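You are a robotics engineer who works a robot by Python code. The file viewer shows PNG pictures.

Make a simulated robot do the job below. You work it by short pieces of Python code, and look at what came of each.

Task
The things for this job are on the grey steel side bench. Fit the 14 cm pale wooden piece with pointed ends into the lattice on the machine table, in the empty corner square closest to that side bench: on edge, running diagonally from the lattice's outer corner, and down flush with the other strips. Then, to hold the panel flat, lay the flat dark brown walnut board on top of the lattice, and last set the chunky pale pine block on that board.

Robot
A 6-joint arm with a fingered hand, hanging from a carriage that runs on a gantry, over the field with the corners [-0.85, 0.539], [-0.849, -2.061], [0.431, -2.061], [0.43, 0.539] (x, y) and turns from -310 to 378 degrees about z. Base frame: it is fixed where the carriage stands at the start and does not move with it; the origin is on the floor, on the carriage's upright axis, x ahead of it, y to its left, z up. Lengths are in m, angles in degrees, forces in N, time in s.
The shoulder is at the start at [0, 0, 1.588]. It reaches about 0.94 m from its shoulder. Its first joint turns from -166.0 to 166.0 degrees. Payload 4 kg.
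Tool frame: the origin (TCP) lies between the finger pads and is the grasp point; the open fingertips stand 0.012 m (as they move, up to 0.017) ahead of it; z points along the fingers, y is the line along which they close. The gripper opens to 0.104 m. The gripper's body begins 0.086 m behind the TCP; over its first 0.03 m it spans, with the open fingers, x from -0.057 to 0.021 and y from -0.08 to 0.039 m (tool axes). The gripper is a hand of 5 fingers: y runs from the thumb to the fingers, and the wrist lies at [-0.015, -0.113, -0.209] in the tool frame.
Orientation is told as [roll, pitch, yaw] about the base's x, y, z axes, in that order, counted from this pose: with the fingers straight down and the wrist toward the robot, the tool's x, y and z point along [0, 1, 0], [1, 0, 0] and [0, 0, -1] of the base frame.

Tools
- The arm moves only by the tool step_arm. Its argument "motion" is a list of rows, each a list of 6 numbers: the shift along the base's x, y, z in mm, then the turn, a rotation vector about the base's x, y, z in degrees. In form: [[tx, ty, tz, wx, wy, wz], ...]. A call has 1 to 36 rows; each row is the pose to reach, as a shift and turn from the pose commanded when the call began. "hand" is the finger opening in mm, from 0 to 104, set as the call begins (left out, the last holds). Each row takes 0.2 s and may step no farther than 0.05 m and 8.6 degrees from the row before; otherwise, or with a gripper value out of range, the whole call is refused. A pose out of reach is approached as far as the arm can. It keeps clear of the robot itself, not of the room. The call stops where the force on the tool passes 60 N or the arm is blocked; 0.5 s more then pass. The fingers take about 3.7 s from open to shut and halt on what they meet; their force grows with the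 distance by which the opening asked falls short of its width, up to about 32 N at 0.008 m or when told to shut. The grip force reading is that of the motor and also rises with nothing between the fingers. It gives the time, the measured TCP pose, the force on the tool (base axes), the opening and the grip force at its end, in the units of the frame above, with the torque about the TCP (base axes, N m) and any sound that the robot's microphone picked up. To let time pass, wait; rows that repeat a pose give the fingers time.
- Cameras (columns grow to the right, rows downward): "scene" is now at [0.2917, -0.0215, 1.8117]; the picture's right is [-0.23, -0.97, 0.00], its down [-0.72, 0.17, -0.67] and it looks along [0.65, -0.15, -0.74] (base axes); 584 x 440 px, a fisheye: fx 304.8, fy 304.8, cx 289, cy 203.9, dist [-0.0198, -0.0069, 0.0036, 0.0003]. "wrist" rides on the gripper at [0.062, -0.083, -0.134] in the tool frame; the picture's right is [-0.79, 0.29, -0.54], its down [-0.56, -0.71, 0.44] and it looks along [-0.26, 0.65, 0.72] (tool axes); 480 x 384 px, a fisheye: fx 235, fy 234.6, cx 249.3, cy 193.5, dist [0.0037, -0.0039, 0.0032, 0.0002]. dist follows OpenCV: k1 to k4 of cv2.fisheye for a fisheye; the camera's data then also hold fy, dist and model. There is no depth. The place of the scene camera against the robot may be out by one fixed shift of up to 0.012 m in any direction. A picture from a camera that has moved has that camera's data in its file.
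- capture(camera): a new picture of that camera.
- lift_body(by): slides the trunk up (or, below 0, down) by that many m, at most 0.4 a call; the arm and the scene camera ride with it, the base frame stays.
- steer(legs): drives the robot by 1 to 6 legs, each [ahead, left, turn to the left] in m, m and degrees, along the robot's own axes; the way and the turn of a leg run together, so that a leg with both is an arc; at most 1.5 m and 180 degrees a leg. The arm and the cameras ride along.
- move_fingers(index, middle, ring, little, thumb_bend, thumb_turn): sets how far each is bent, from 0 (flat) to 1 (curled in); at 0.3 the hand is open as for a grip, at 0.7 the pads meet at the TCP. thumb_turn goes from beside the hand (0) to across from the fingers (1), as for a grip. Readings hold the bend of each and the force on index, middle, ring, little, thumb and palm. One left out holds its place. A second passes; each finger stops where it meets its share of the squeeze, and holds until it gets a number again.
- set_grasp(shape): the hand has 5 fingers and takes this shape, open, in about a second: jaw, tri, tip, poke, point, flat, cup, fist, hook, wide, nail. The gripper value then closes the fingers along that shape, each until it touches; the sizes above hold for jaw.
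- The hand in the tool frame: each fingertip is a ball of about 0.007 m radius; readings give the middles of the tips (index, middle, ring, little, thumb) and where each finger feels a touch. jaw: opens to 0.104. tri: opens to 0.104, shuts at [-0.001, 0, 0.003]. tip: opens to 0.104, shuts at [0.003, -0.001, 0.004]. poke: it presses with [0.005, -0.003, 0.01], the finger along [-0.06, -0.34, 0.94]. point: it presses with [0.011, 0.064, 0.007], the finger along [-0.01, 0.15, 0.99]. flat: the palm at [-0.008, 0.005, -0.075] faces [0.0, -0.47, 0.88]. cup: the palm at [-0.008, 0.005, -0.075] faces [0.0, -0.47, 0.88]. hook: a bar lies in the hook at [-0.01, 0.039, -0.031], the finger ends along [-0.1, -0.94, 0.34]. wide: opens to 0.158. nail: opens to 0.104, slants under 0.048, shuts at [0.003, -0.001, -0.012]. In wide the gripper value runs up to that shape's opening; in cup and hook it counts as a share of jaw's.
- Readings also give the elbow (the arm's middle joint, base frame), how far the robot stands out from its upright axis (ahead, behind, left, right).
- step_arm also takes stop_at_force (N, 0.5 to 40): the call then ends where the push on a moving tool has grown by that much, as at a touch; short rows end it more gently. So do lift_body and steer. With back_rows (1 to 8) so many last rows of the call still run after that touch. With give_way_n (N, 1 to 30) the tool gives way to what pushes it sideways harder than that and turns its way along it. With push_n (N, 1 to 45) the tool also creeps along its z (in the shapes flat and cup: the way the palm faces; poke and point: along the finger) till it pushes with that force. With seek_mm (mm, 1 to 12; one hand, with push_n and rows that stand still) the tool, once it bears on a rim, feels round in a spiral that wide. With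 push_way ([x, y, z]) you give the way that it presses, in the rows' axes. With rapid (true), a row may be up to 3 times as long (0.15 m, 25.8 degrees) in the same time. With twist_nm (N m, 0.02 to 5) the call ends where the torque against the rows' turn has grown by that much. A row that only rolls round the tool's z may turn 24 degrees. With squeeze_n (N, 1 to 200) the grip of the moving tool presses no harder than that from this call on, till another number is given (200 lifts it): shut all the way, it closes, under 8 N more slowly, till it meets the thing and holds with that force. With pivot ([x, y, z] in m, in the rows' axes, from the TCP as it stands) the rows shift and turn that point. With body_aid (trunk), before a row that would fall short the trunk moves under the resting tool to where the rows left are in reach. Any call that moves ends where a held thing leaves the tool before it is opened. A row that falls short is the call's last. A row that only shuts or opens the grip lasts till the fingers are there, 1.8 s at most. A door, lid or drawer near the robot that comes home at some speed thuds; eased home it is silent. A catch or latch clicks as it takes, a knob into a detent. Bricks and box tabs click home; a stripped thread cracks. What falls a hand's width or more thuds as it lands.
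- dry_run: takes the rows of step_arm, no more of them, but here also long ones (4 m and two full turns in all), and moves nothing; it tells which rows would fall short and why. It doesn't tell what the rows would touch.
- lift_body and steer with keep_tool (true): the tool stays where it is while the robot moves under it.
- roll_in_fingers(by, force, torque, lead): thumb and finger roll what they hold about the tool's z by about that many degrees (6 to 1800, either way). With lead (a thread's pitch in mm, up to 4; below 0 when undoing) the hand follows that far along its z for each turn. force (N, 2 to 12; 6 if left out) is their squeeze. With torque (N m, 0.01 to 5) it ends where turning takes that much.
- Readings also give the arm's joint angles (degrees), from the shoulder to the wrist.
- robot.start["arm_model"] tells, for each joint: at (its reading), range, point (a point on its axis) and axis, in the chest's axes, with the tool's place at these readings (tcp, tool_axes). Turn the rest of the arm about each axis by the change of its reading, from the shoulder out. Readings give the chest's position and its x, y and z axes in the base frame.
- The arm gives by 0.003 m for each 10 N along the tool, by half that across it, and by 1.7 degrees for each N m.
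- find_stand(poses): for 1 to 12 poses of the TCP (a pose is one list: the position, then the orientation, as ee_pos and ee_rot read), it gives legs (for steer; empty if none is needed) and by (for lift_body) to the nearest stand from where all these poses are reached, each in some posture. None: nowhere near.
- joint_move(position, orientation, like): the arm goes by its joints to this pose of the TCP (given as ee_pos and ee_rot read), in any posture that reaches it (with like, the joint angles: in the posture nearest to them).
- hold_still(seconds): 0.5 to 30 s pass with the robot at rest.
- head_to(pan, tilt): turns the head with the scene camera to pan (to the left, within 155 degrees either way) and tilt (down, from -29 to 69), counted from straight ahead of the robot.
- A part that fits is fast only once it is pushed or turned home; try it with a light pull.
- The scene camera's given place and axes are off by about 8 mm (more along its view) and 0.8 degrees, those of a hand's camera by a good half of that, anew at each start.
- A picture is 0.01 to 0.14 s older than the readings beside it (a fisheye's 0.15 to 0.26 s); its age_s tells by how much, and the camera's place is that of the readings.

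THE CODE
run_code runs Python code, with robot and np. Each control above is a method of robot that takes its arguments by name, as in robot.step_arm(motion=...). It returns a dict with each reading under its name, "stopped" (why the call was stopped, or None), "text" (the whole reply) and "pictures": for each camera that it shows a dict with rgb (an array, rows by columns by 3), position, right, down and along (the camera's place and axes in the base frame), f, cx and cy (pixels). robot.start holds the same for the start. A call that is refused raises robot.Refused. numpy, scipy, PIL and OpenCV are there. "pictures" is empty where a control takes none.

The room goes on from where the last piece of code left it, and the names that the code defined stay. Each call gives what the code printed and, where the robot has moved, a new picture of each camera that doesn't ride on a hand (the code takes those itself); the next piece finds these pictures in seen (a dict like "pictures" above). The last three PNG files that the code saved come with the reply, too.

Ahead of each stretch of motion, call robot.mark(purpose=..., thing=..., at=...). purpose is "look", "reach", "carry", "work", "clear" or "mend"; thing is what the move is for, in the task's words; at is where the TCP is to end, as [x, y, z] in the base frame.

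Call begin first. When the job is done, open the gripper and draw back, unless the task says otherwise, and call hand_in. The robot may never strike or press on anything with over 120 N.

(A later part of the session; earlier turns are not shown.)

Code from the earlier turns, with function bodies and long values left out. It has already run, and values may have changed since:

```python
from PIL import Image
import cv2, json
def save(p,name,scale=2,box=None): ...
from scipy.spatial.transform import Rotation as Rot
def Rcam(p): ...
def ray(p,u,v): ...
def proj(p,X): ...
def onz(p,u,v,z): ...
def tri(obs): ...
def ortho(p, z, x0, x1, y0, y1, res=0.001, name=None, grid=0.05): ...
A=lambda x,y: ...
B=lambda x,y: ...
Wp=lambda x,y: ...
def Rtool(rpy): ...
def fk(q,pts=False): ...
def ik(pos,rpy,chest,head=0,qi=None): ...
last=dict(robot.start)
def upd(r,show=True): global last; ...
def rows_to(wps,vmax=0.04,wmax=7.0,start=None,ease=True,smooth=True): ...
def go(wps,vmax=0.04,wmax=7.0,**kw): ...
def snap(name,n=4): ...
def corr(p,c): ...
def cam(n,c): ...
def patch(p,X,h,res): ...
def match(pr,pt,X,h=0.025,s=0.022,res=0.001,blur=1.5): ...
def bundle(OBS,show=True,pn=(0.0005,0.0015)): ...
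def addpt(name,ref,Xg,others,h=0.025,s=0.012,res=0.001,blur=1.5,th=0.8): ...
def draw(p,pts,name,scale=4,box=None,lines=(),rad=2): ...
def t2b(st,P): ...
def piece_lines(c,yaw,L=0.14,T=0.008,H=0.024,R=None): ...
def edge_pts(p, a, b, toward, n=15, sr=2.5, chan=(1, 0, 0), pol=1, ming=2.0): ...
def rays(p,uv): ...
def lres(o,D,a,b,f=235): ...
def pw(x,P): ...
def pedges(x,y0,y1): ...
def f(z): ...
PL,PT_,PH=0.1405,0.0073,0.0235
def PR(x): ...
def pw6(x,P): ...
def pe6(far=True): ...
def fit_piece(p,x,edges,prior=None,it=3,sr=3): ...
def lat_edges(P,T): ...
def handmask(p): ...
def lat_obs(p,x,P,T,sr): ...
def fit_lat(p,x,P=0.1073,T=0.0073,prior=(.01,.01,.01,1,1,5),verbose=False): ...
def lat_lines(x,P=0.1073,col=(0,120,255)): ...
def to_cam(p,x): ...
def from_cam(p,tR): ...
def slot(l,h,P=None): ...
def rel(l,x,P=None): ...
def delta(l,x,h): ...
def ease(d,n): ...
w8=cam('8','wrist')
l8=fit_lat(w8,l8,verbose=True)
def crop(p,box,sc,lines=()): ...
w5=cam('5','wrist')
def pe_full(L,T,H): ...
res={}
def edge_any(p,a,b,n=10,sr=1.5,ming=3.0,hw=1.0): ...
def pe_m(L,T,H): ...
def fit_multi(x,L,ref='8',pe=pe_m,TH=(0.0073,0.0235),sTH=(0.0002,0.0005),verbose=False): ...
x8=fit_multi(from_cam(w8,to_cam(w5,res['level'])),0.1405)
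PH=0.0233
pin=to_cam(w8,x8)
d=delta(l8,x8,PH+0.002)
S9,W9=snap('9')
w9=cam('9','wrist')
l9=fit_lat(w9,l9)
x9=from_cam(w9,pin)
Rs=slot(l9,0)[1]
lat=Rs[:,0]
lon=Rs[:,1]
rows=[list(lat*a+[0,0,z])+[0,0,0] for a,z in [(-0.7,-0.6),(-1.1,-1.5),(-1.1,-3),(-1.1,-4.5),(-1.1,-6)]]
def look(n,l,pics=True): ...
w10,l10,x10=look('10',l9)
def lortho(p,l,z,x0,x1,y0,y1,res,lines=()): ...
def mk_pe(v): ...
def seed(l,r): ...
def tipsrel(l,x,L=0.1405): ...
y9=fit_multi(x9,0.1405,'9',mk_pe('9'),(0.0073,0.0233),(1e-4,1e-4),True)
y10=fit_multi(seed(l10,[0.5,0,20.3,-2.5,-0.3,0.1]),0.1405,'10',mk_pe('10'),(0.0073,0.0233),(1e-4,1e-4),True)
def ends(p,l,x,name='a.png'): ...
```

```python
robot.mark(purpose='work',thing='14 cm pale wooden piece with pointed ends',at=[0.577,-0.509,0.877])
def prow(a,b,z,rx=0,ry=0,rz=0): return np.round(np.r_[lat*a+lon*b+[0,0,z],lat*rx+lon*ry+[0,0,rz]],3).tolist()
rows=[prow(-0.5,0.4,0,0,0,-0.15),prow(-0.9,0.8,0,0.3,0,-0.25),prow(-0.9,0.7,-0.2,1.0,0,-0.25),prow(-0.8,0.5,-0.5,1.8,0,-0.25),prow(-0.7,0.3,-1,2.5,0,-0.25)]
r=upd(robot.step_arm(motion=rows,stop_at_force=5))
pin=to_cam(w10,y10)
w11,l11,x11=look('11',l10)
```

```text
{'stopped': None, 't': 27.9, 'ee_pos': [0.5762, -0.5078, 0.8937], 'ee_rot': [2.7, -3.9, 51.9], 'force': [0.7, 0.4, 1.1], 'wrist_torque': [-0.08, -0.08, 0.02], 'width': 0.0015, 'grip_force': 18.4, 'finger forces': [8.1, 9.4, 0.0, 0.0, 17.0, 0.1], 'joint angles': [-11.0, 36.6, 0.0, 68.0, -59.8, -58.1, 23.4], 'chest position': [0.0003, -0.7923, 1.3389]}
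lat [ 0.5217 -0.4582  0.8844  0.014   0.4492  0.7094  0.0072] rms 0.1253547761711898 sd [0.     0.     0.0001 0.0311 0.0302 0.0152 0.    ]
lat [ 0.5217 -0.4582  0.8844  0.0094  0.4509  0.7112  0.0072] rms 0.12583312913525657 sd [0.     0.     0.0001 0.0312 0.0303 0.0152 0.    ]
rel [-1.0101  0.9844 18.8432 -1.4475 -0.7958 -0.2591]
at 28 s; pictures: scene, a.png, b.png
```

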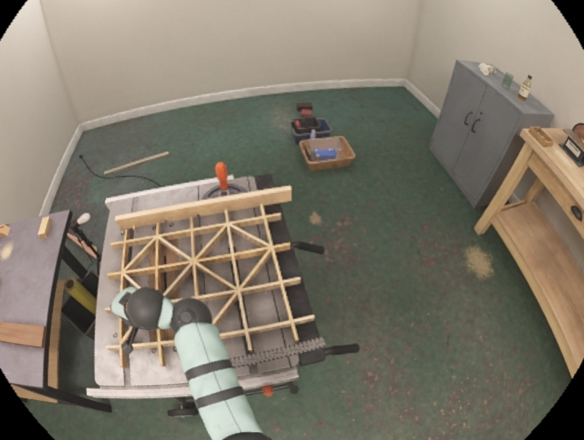

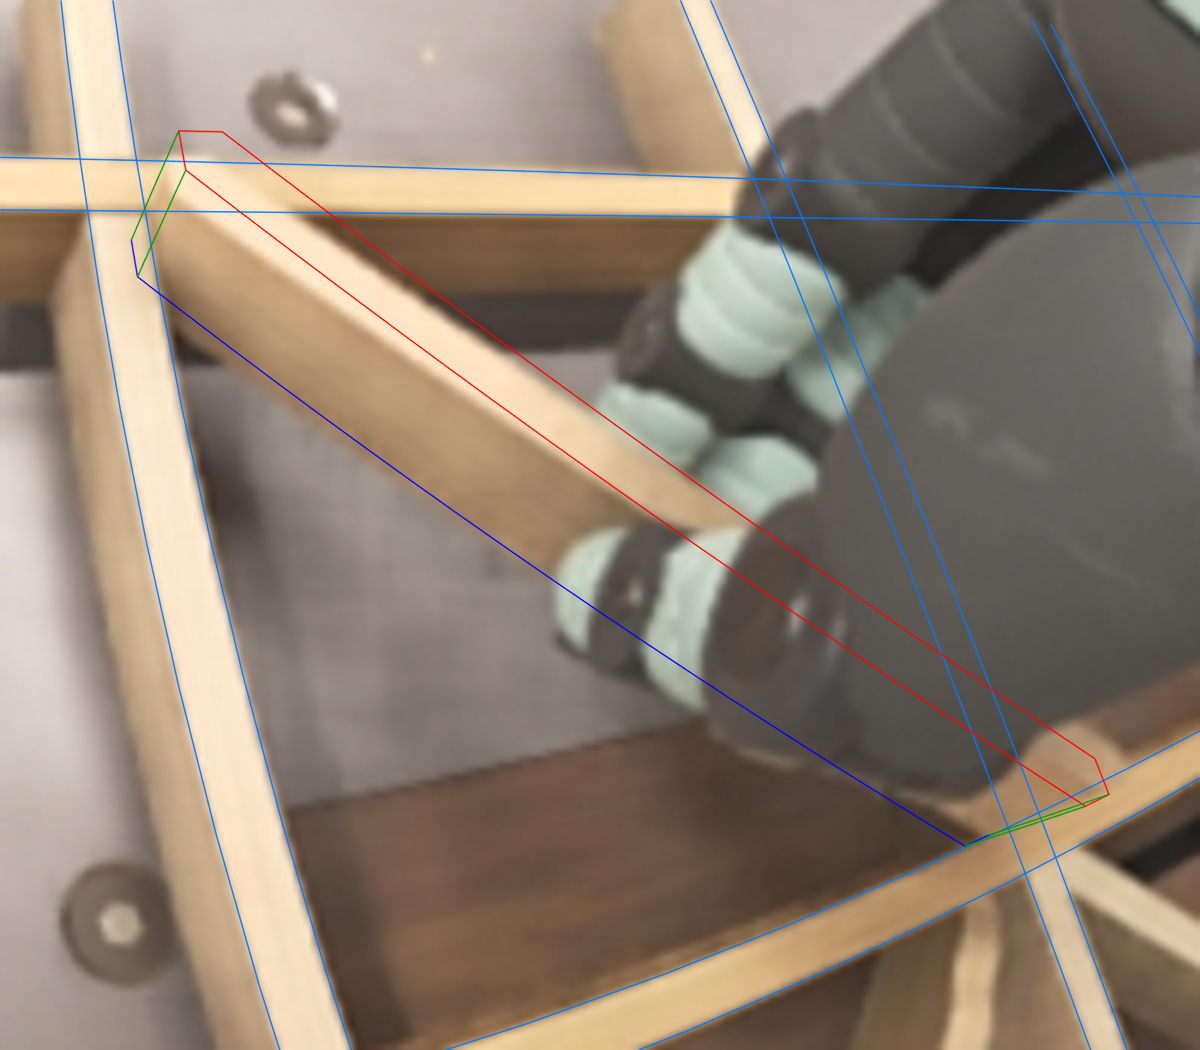

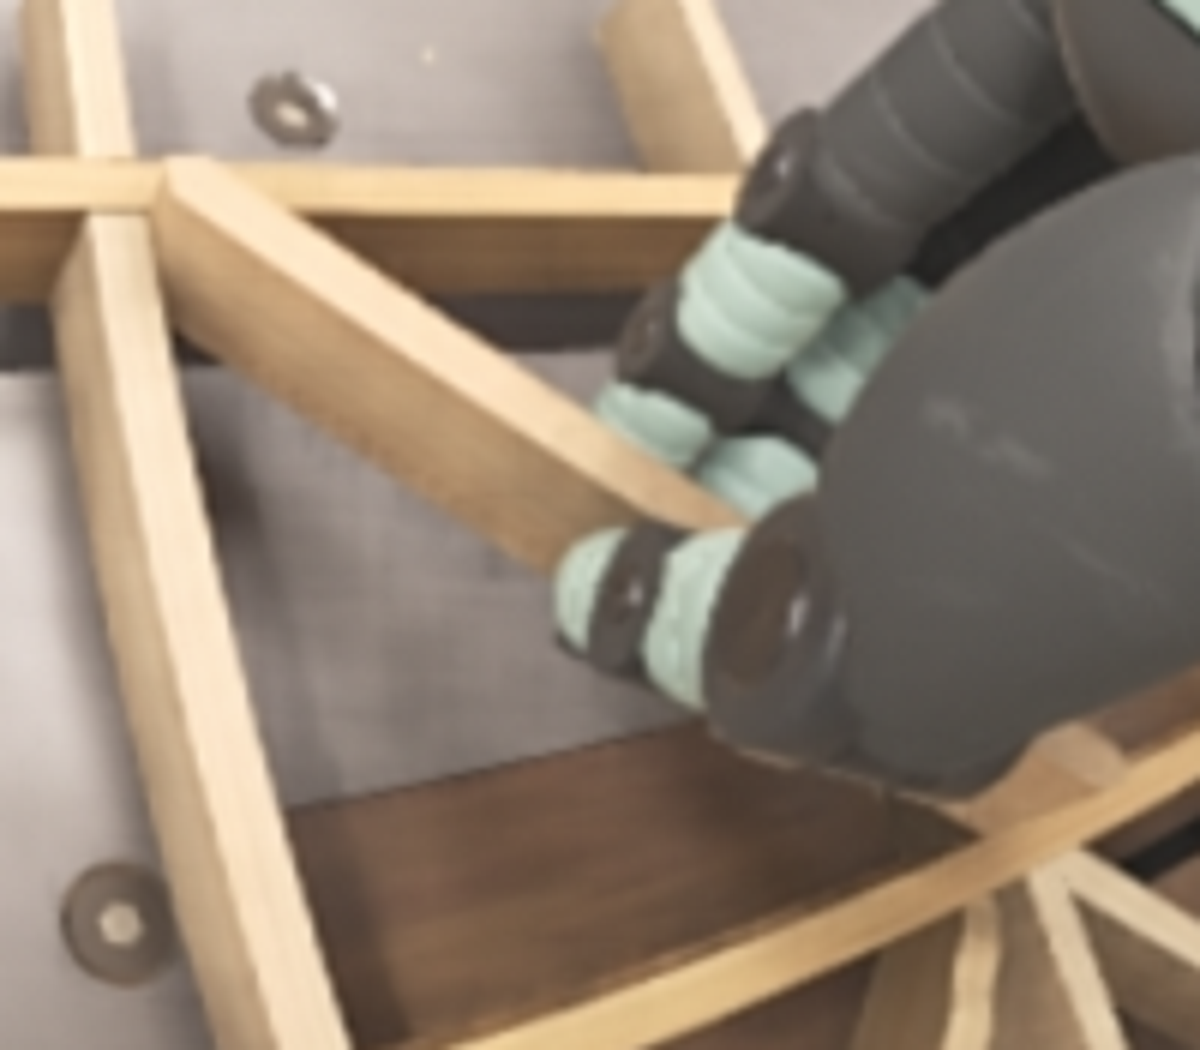

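```python
y11=fit_multi(seed(l11,[-0.9,1.5,18.8,-4.8,-0.8,0.6]),0.1405,'11',mk_pe('11'),(0.0073,0.0233),(1e-4,1e-4),True); print(rel(l11,y11),tipsrel(l11,y11))
for L in (0.1405,0.1415,0.1425,0.1435):
    for n,l,y in (('9',l9,y9),('10',l10,y10),('11',l11,y11)):
        yy=fit_multi(y,L,n,mk_pe(n),(0.0073,0.0233),(2e-4,4e-4)); print(L,n,rel(l,yy),tipsrel(l,yy,L),yy[6:])
y11=fit_multi(y11,0.1405,'11',mk_pe('11'),(0.0073,0.0233),(1e-4,1e-4),True)
ends(w11,l11,y11)
print(last['text'])
```

```text
[(10, 0.04), (15, -0.03), (14, -0.01), (4, -0.0), (4, -0.01), (5, -0.08), (6, 0.15), (4, 0.02), (8, 0.02)] [0.0001 0.0004 0.0004 0.4711 0.2398 0.346  0.0001 0.0001]
[-0.4981  1.359  18.065  -5.1343 -0.9249  0.1279] [array([ -0.1731,  69.2405, -11.4508]), array([ -0.0637, -70.6959,   1.1209])]
0.1405 9 [ 0.9393 -0.145  26.3594  0.5342 -0.2782  0.4898] [array([ 0.4458, 70.3154,  3.9402]), array([  1.6532, -70.1733,   2.6303])] [0.0073 0.0231]
0.1405 10 [-0.1277  1.1696 20.6955 -3.5875 -0.9789 -0.285 ] [array([ 0.6866, 69.8192, -6.976 ]), array([ -0.1611, -70.403 ,   1.8143])] [0.0073 0.0233]
0.1405 11 [-0.488   1.4094 18.0407 -5.284  -1.3122  0.0613] [array([  0.126 ,  69.1873, -11.9298]), array([ -0.0206, -70.7158,   1.0059])] [0.0073 0.0236]
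0.1415 9 [ 1.5958 -0.4878 25.5522  0.5334 -0.2871  0.493 ] [array([ 1.0982, 70.4736,  3.0008]), array([  2.3224, -71.015 ,   1.6835])] [0.0074 0.0232]
0.1415 10 [ 0.4638  0.7684 19.9725 -3.4304 -0.8315 -0.1785] [array([ 1.0796, 69.991 , -7.5991]), array([  0.5168, -71.2544,   0.8667])] [0.0074 0.0234]
0.1415 11 [ 0.2098  1.084  17.1643 -5.2619 -1.2043  0.0552] [array([  0.7762,  69.3636, -12.91  ]), array([  0.6393, -71.5402,   0.0639])] [0.0074 0.0237]
0.1425 9 [ 2.2353 -0.8887 24.7525  0.6884 -0.0384  0.6083] [array([ 1.4909, 70.6313,  2.3882]), array([  3.0049, -71.8504,   0.6762])] [0.0074 0.0232]
0.1425 10 [ 1.1726  0.4378 19.1031 -3.4439 -0.6345 -0.197 ] [array([ 1.7188, 70.1496, -8.5735]), array([  1.135 , -72.0919,  -0.014 ])] [0.0074 0.0234]
0.1425 11 [ 0.8651  0.7082 16.3318 -5.1186 -1.0403  0.1293] [array([  1.2544,  69.5575, -13.6612]), array([  1.3438, -72.3744,  -0.9498])] [0.0075 0.0237]
0.1435 9 [ 2.7713 -1.3343 24.0811  0.9012  0.0986  0.7757] [array([ 1.7571, 70.7655,  1.9531]), array([  3.6955, -72.7037,  -0.3038])] [0.0074 0.0233]
0.1435 10 [ 1.8607  0.0816 18.2488 -3.3998 -0.4822 -0.1804] [array([ 2.3151, 70.3101, -9.4732]), array([  1.7926, -72.9364,  -0.9634])] [0.0075 0.0235]
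0.1435 11 [ 1.546   0.3995 15.4632 -5.1081 -1.1152  0.1325] [array([  1.975 ,  69.73  , -14.8106]), array([  2.0568, -73.2002,  -2.0363])] [0.0075 0.024 ]
[(10, 0.04), (15, -0.02), (14, -0.01), (4, 0.01), (4, -0.0), (5, -0.08), (6, 0.14), (4, 0.04), (8, 0.01)] [0.0001 0.0003 0.0004 0.4677 0.2388 0.3433 0.0001 0.0001]
t: 27.9
ee_pos: [0.5762, -0.5078, 0.8937]
ee_rot: [2.7, -3.9, 51.9]
force: [0.7, 0.4, 1.1]
wrist_torque: [-0.08, -0.08, 0.02]
width: 0.0015
grip_force: 18.4
shape: tri
bend: [0.7, 0.71, 1.0, 1.0, 0.68, 1.0]
finger forces: [8.1, 9.4, 0.0, 0.0, 17.0, 0.1]
fingertips: [[0.0065, 0.0071, 0.0038], [-0.0102, 0.0046, 0.0041], [-0.0279, -0.0059, -0.0651], [-0.0438, -0.0067, -0.071], [0.0005, -0.0096, 0.0031]]
touch: [[0.0078, 0.0017, 0.0041], [-0.0099, 0.0008, 0.0029], -, -, [0.0007, -0.0042, 0.0032]]
joint angles: [-11.0, 36.6, 0.0, 68.0, -59.8, -58.1, 23.4]
elbow: [0.2464, -0.7439, 1.0589]
joints allow a turn about the tool's z of: [20.0, -30.0]
trunk travel left (down, up): [-0.288, 0.31]
robot x, y, heading: [0.0014, -0.7937, 0.2]
stands out: [0.64, 0.094, 0.32, 0.094]
chest position: [0.0003, -0.7923, 1.3389]
chest axes: [[1.0, 0.0, 0.0003], [0.0, 1.0, 0.0002], [-0.0003, -0.0002, 1.0]]
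head pan, tilt: [-13.2, 47.8]
at 28 s; pictures: a.png
```

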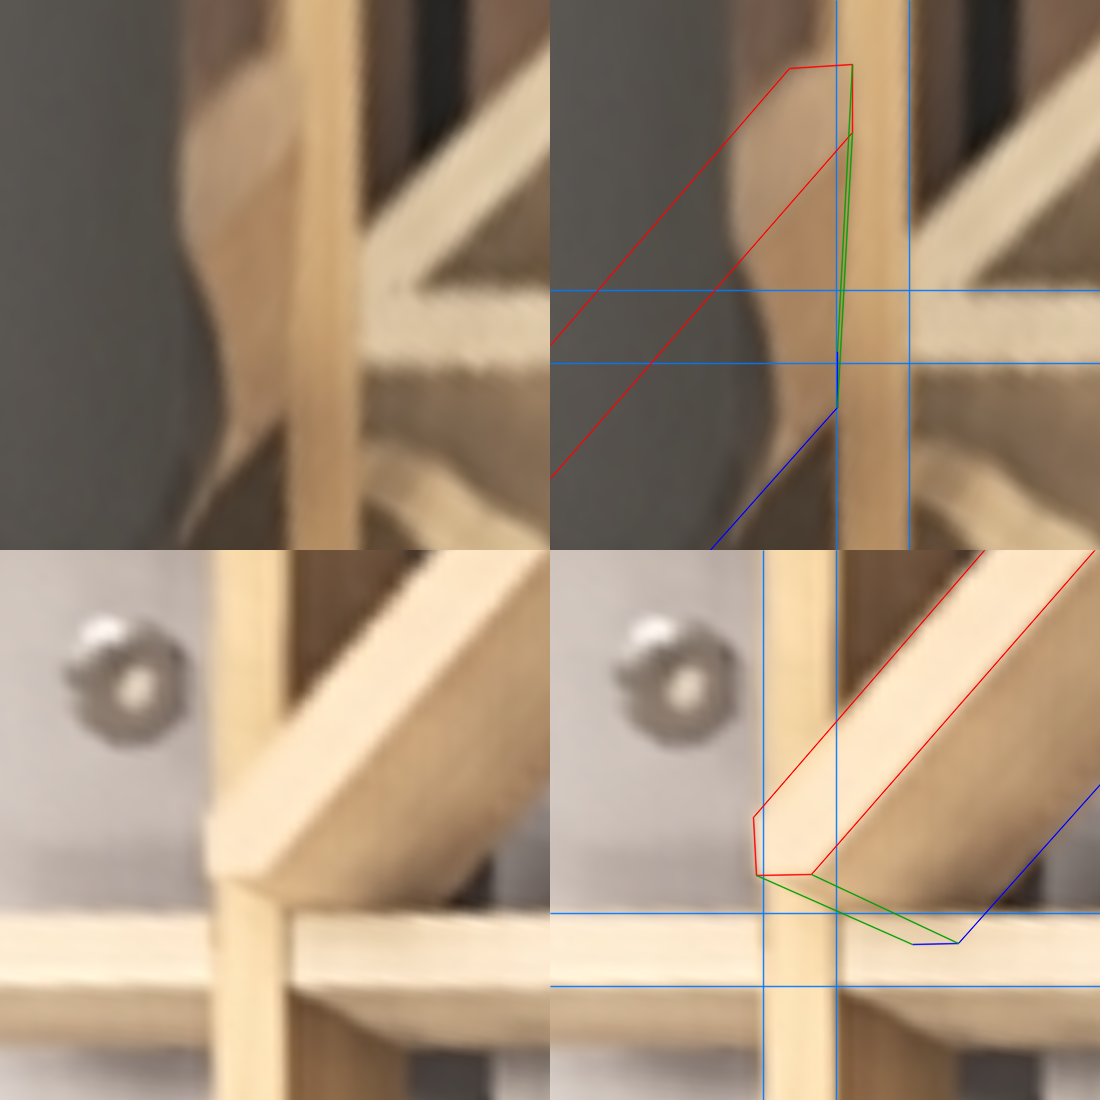

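```python
robot.mark(purpose='mend',thing='14 cm pale wooden piece with pointed ends',at=[0.576,-0.508,0.899])
d=prow(0,0.2,5.2,3.2,0.7,0)
r=upd(robot.step_arm(motion=ease(d,4)+[d,d],stop_at_force=6)); print(r.get('mean force'))
pin=to_cam(w11,y11)
w12,l12,x12=look('12',l11)
for L in (0.1415,0.1405):
    y12=fit_multi(x12,L,'12',mk_pe('12'),(0.0073,0.0233),(1e-4,1e-4),True); print(rel(l12,y12),tipsrel(l12,y12,L))
ends(w12,l12,y12,'c.png')
```

```text
{'stopped': None, 't': 29.3, 'ee_pos': [0.5763, -0.5093, 0.8972], 'ee_rot': [6.0, -3.5, 51.4], 'force': [-0.5, -0.3, -0.4], 'wrist_torque': [-0.02, 0.01, 0.0], 'width': 0.0013, 'grip_force': 18.2, 'finger forces': [8.8, 7.8, 0.1, 0.0, 16.5, 0.0], 'joint angles': [-9.8, 39.0, 0.0, 64.5, -63.8, -56.7, 27.8], 'chest position': [0.0001, -0.7925, 1.3389]}
[-0.19, 0.23, 0.07]
lat [ 0.5231 -0.4578  0.8852  0.0165  0.1367  0.7281  0.0072] rms 0.12781849756212632 sd [0.     0.     0.0001 0.0334 0.0355 0.0158 0.    ]
lat [ 0.5231 -0.4578  0.8852  0.0188  0.1348  0.7293  0.0072] rms 0.1281968054514786 sd [0.     0.     0.0001 0.0335 0.0355 0.0159 0.    ]
rel [-0.4015  0.6552 22.7124 -1.5202  0.085  -0.1669]
[(5, 0.04), (8, -0.04), (15, -0.16), (1, 0.11), (4, 0.05), (2, -1.17), (4, -0.39), (3, 0.38), (8, -0.03)] [0.0001 0.0006 0.0006 0.7531 0.412  0.521  0.0001 0.0001]
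[-1.041   0.8602 25.3253  0.4262 -0.6931  0.4704] [array([-1.348 , 71.7813,  2.5771]), array([ -0.1737, -69.7099,   1.5247])]
[(10, 0.08), (9, 0.05), (15, -0.18), (4, 0.1), (4, 0.13), (1, -1.37), (4, -0.52), (2, 0.29), (8, -0.06)] [0.0001 0.0006 0.0006 0.7408 0.4436 0.5128 0.0001 0.0001]
[-1.9508  0.7661 26.584   1.0353 -1.1939  0.7747] [array([-2.4478, 71.425 ,  4.5849]), array([ -0.4955, -69.0386,   2.0469])]
at 29 s; pictures: scene, a.png, b.png, c.png
```

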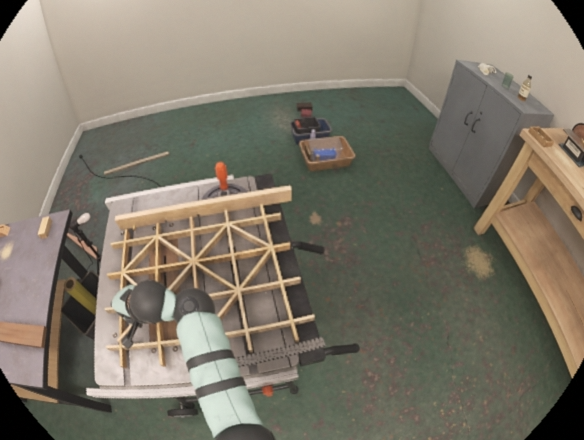

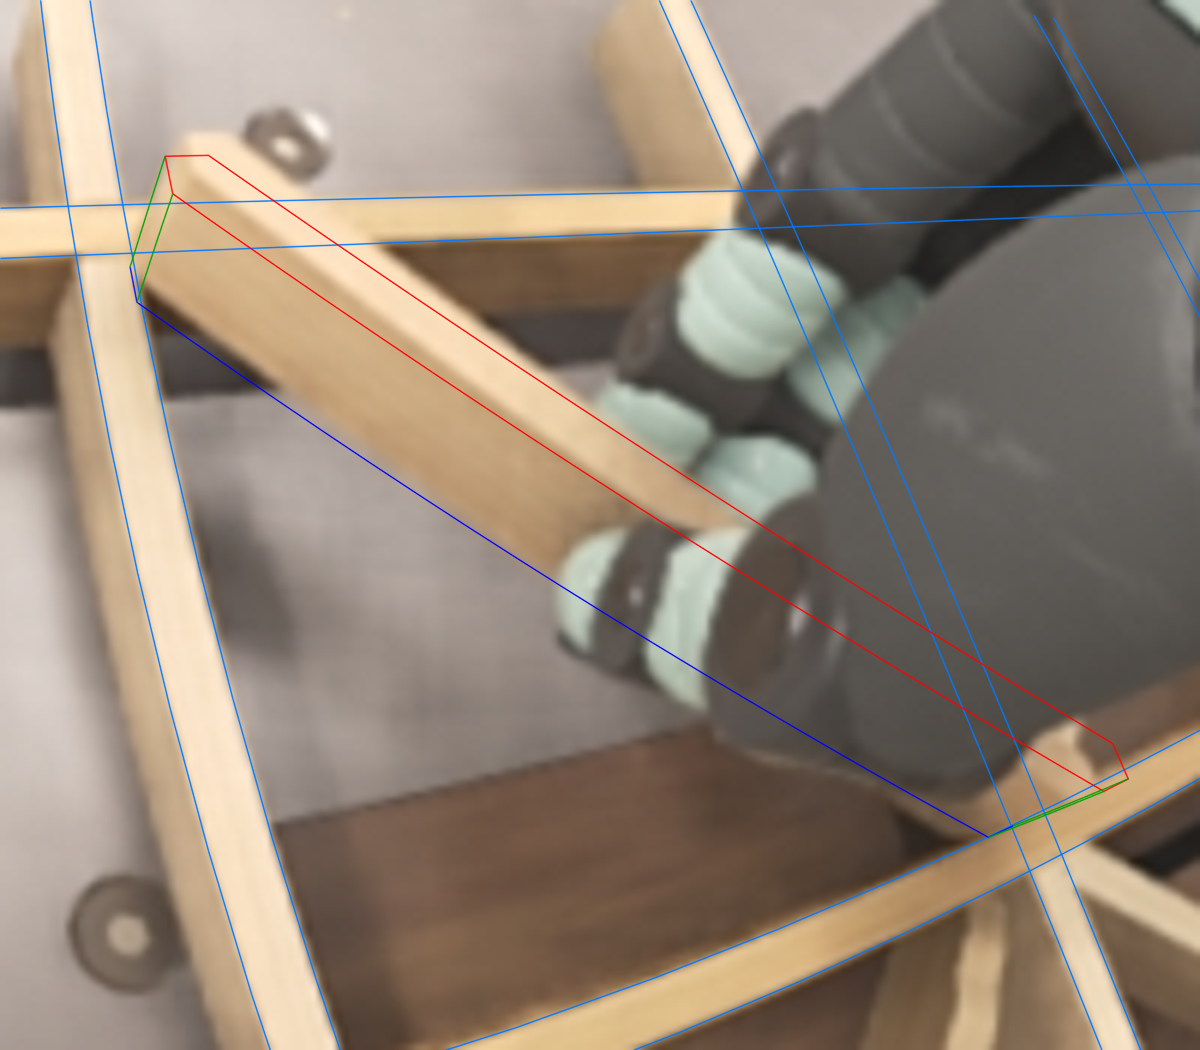

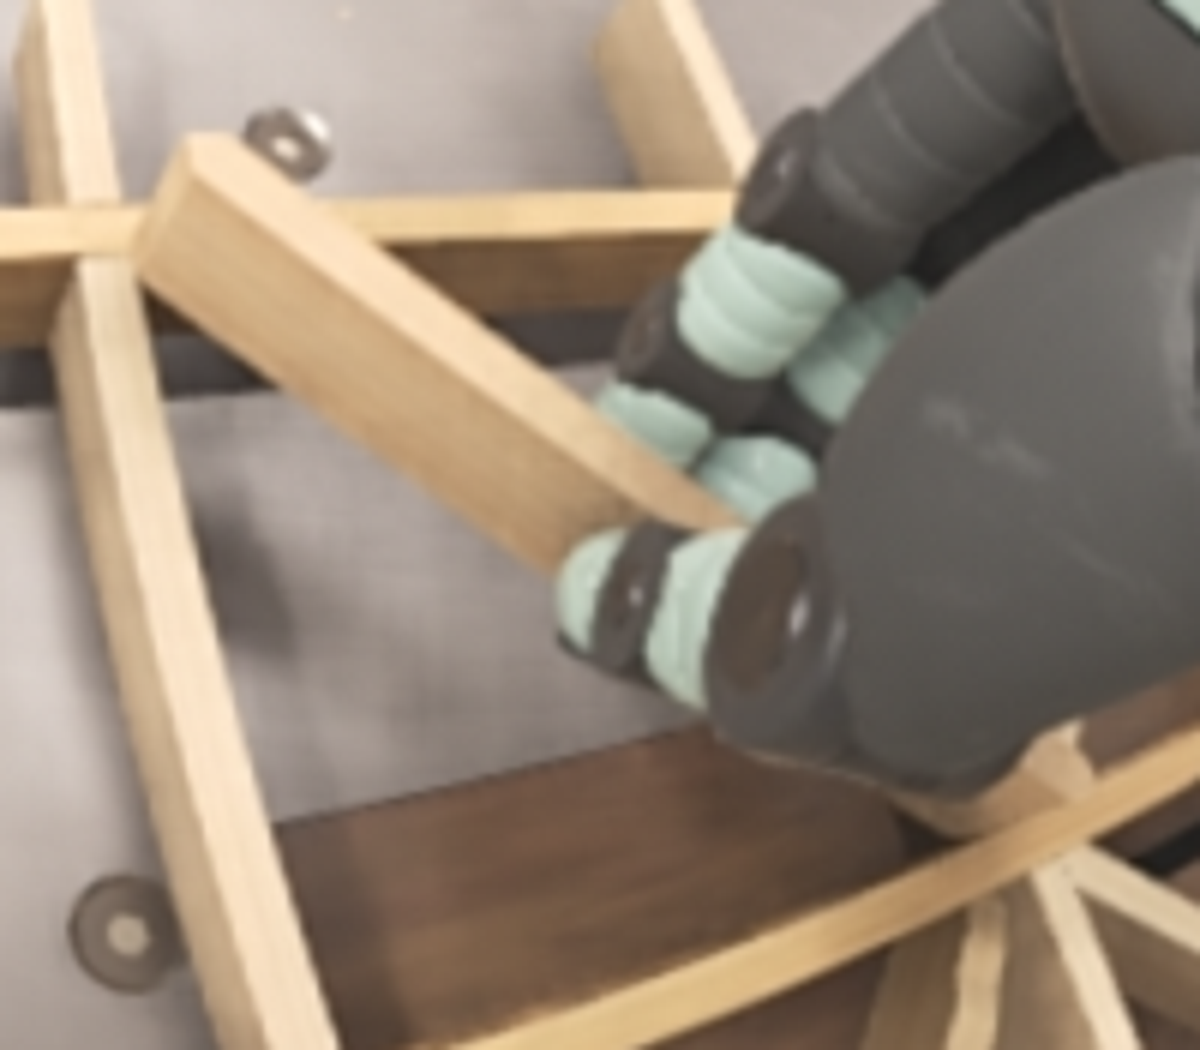

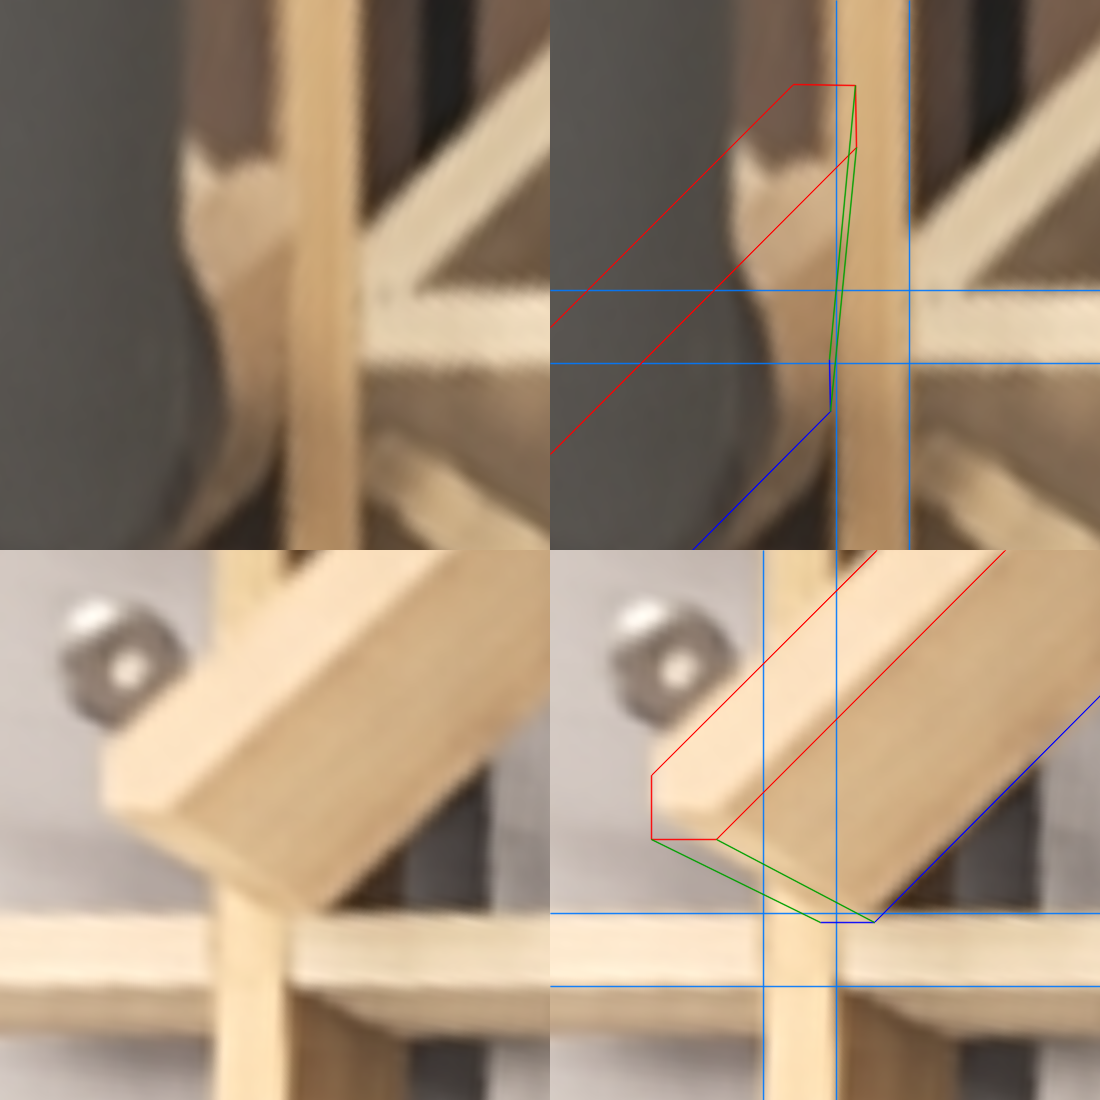

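```python
for L in (0.1415,0.1405):
    y12=fit_multi(seed(l12,[-0.2,0.2,22.7,2.2,0,0]),L,'12',mk_pe('12'),(0.0073,0.0233),(1e-4,1e-4),True); print(rel(l12,y12),tipsrel(l12,y12,L))
ends(w12,l12,y12,'c.png')
```

```text
[(10, -0.01), (15, 0.01), (15, 0.0), (4, -0.02), (4, -0.01), (5, 0.17), (6, -0.04), (1, -1.05), (8, -0.01)] [0.0002 0.0005 0.0005 0.5305 0.3214 0.3623 0.0001 0.0001]
[-0.1002 -1.1824 22.4767  4.0771  0.9579  0.6235] [array([-1.1902, 71.0357,  4.2945]), array([  0.1776, -70.0997,  -5.7647])]
[(10, -0.02), (15, 0.02), (15, 0.0), (4, -0.01), (4, -0.01), (5, 0.21), (6, -0.06), (1, -0.38), (8, 0.01)] [0.0001 0.0004 0.0005 0.5148 0.3144 0.3517 0.0001 0.0001]
[-0.7031 -0.8855 23.2979  3.9042  0.7677  0.4965] [array([-1.5711, 70.781 ,  4.8679]), array([ -0.4846, -69.3888,  -4.6976])]
at 29 s; pictures: c.png
```

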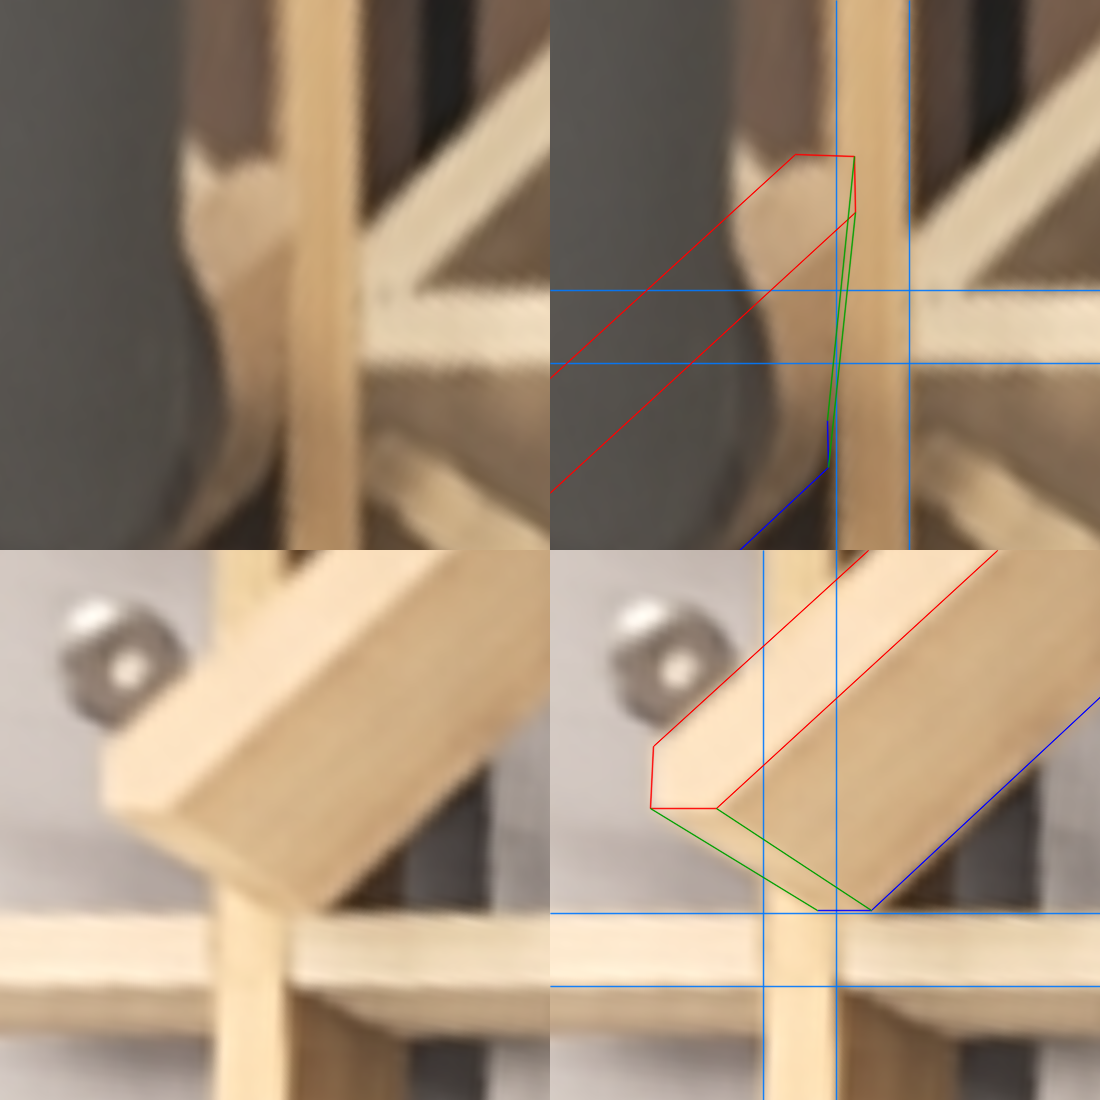

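```python
robot.mark(purpose='work',thing='14 cm pale wooden piece with pointed ends',at=[0.577,-0.509,0.877])
d=prow(0.6,-0.5,-1.0,-2.3,0,-0.4)
r=upd(robot.step_arm(motion=ease(d,4),stop_at_force=6))
pin=to_cam(w12,y12)
w13,l13,x13=look('13',l12)
for L in (0.1415,0.1405):
    y13=fit_multi(x13,L,'13',mk_pe('13'),(0.0073,0.0233),(1e-4,1e-4),True); print(rel(l13,y13),tipsrel(l13,y13,L))
ends(w13,l13,y13,'c.png')
```

```text
{'stopped': None, 't': 30.5, 'ee_pos': [0.5756, -0.5081, 0.8984], 'ee_rot': [3.9, -3.5, 51.0], 'force': [0.0, 0.4, 0.3], 'wrist_torque': [0.0, 0.03, -0.01], 'width': 0.0013, 'grip_force': 18.3, 'finger forces': [8.9, 7.7, 0.0, 0.0, 16.6, 0.0], 'joint angles': [-10.7, 37.7, 0.0, 67.2, -61.7, -58.4, 26.4], 'chest position': [-0.0, -0.7925, 1.3389]}
lat [ 0.5219 -0.4577  0.8856 -0.1838 -0.071   0.7611  0.0072] rms 0.1355648800573875 sd [0.     0.     0.0001 0.0318 0.0327 0.0158 0.    ]
lat [ 0.5219 -0.4577  0.8856 -0.1872 -0.0724  0.7584  0.0072] rms 0.13479437255032242 sd [0.     0.     0.0001 0.0318 0.0328 0.0157 0.    ]
rel [ 0.429  -0.6685 23.5862  2.1408  0.7202  0.0097]
[(10, -0.01), (15, -0.01), (15, -0.01), (4, -0.04), (4, -0.04), (5, 0.12), (6, -0.03), (2, -0.48), (8, -0.22)] [0.0002 0.0004 0.0005 0.5099 0.3009 0.3674 0.0001 0.0001]
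[ 1.3683 -0.6818 22.4385  2.4758  1.1344 -0.3837] [array([ 1.4485, 71.0089,  2.2396]), array([  0.3807, -70.355 ,  -3.8717])]
[(10, 0.01), (15, -0.01), (15, -0.01), (4, -0.04), (4, -0.03), (5, 0.09), (6, -0.04), (2, -0.05), (8, -0.26)] [0.0001 0.0004 0.0005 0.4812 0.2925 0.3451 0.0001 0.0001]
[ 0.6921 -0.3753 23.3227  2.451   0.8781 -0.4207] [array([ 0.9044, 70.8061,  3.0768]), array([ -0.2183, -69.5609,  -2.9311])]
at 30 s; pictures: scene, a.png, b.png, c.png
```

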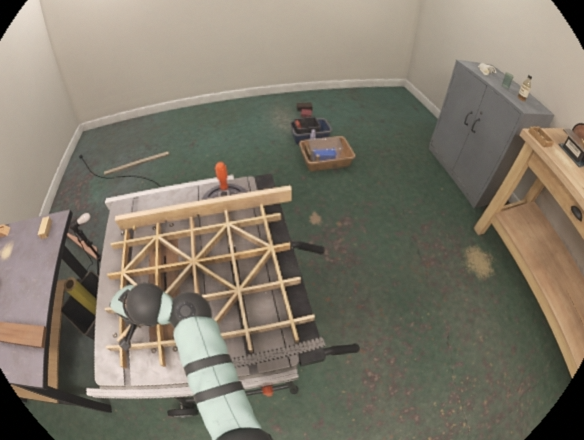

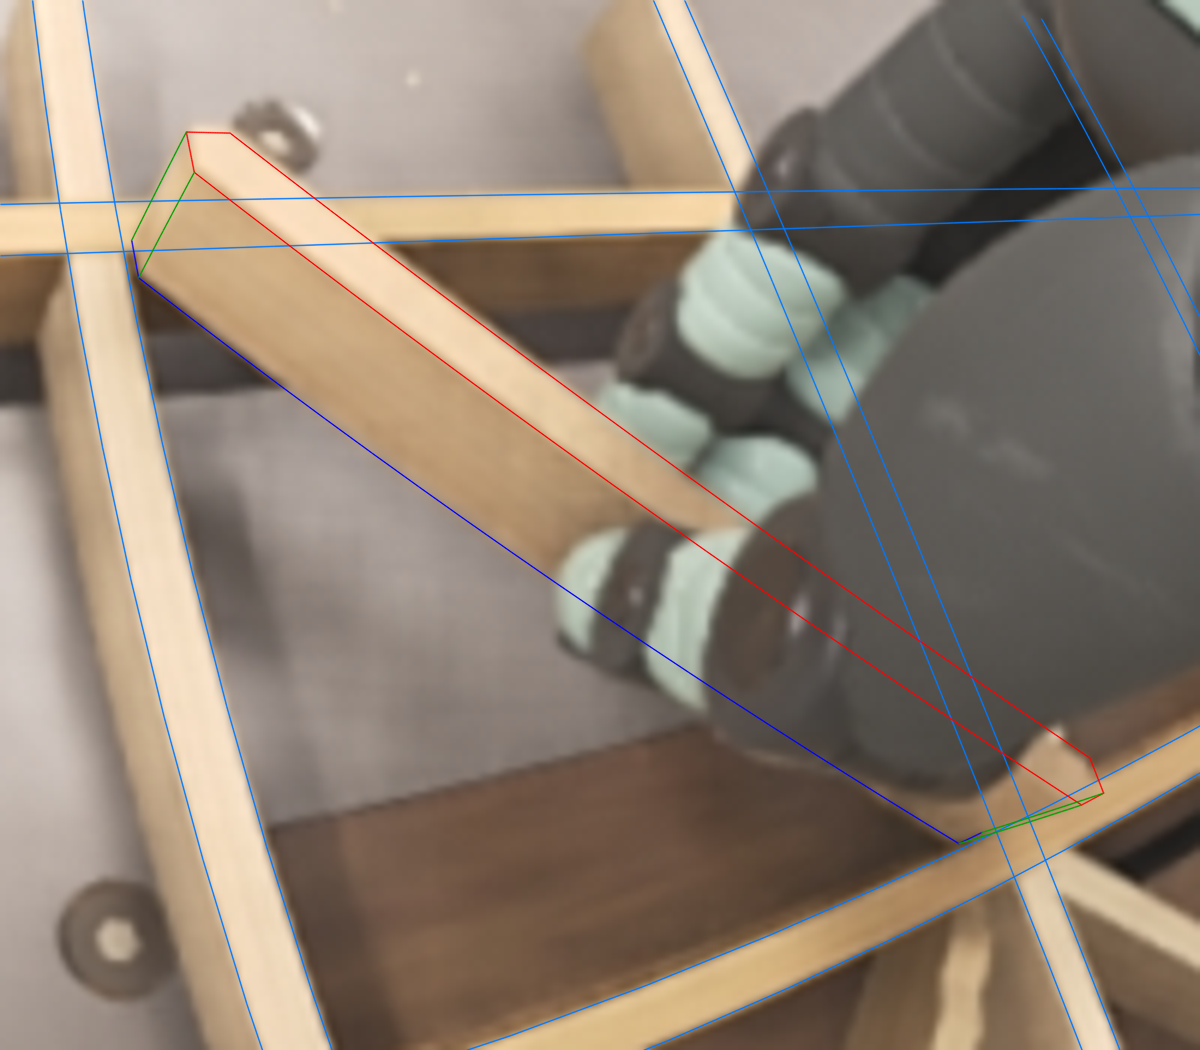

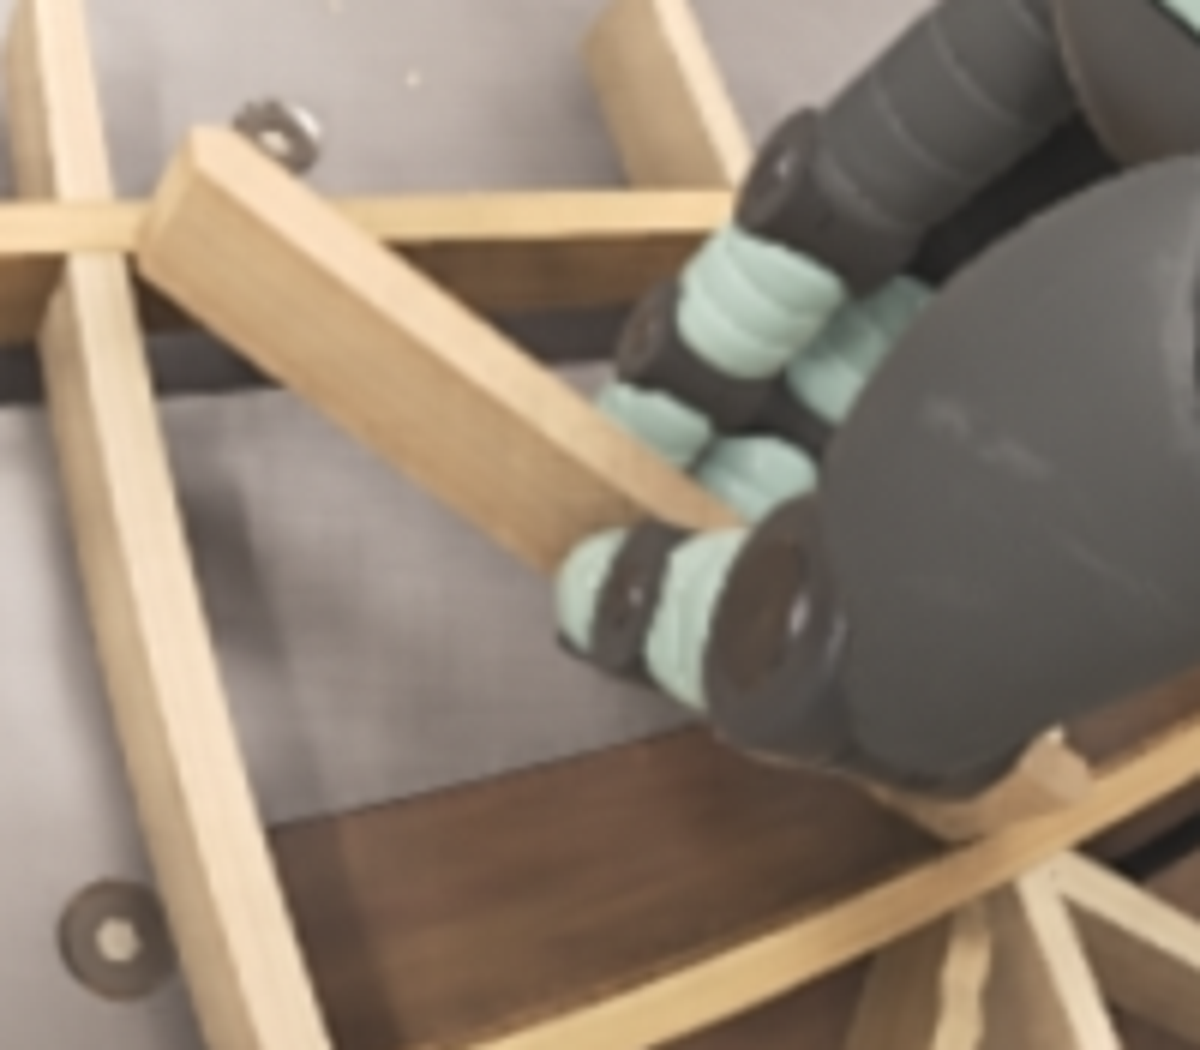

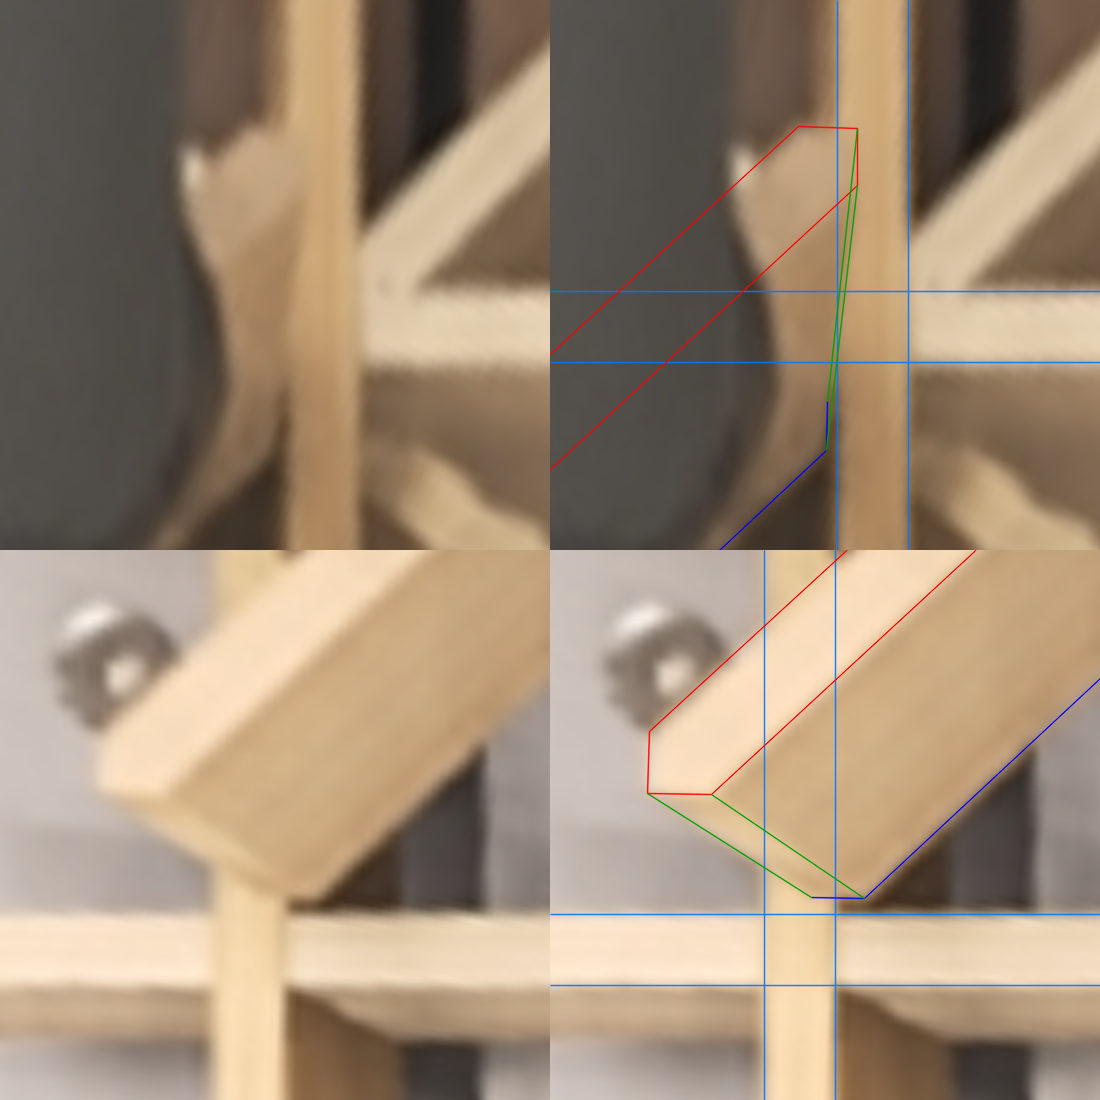

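```python
rows=[prow(-0.3,-0.5,-0.3,-0.2,-0.3,0.25),prow(-0.55,-0.9,-0.9,-0.6,-0.5,0.45),prow(-0.55,-0.9,-1.8,-1.2,-0.5,0.45),prow(-0.55,-0.7,-2.8,-1.8,-0.5,0.45),prow(-0.55,-0.6,-3.6,-2.2,-0.5,0.45)]
r=upd(robot.step_arm(motion=rows,stop_at_force=8))
pin=to_cam(w13,y13)
w14,l14,x14=look('14',l13)
for L in (0.1415,0.1405):
    y14=fit_multi(x14,L,'14',mk_pe('14'),(0.0073,0.0233),(1e-4,1e-4),True); print(rel(l14,y14),tipsrel(l14,y14,L))
ends(w14,l14,y14,'c.png')
```

```text
{'stopped': None, 't': 31.8, 'ee_pos': [0.5763, -0.5081, 0.8947], 'ee_rot': [1.6, -3.6, 51.6], 'force': [1.0, -0.1, -0.7], 'wrist_torque': [-0.01, -0.03, -0.04], 'width': 0.0013, 'grip_force': 18.0, 'finger forces': [9.4, 7.6, 0.0, 0.0, 16.8, 0.0], 'joint angles': [-11.5, 36.2, 0.0, 69.1, -58.6, -59.3, 22.7], 'chest position': [-0.0, -0.7924, 1.3389]}
lat [ 0.5222 -0.4578  0.8852 -0.4637 -0.0358  0.6472  0.0072] rms 0.1309814220833884 sd [0.     0.     0.0001 0.0313 0.0309 0.0152 0.    ]
lat [ 0.5222 -0.4578  0.8852 -0.4594 -0.0398  0.6474  0.0072] rms 0.13208406521767008 sd [0.     0.     0.0001 0.0315 0.0308 0.0152 0.    ]
rel [ 0.221   0.5758 19.012   0.3731  0.2823  0.0955]
[(10, 0.01), (15, 0.0), (15, -0.02), (4, -0.0), (4, 0.0), (5, 0.1), (6, -0.06), (2, 0.03), (8, 0.01)] [0.0002 0.0004 0.0005 0.4695 0.3001 0.3417 0.0001 0.0001]
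[ 0.2675  0.1948 19.0254  0.2472  0.3693  0.1078] [array([-0.0138, 71.0442, -3.9365]), array([  0.2485, -70.4543,  -4.5469])]
[(10, 0.01), (15, 0.0), (15, -0.01), (4, -0.0), (4, 0.0), (5, 0.06), (6, -0.07), (2, 0.12), (8, -0.02)] [0.0002 0.0004 0.0005 0.4521 0.2964 0.3307 0.0001 0.0001]
[-0.3499  0.5665 19.8063  0.125   0.1687  0.0122] [array([-0.4328, 70.8671, -3.2971]), array([ -0.4039, -69.6326,  -3.6037])]
at 32 s; pictures: scene, a.png, b.png, c.png
```

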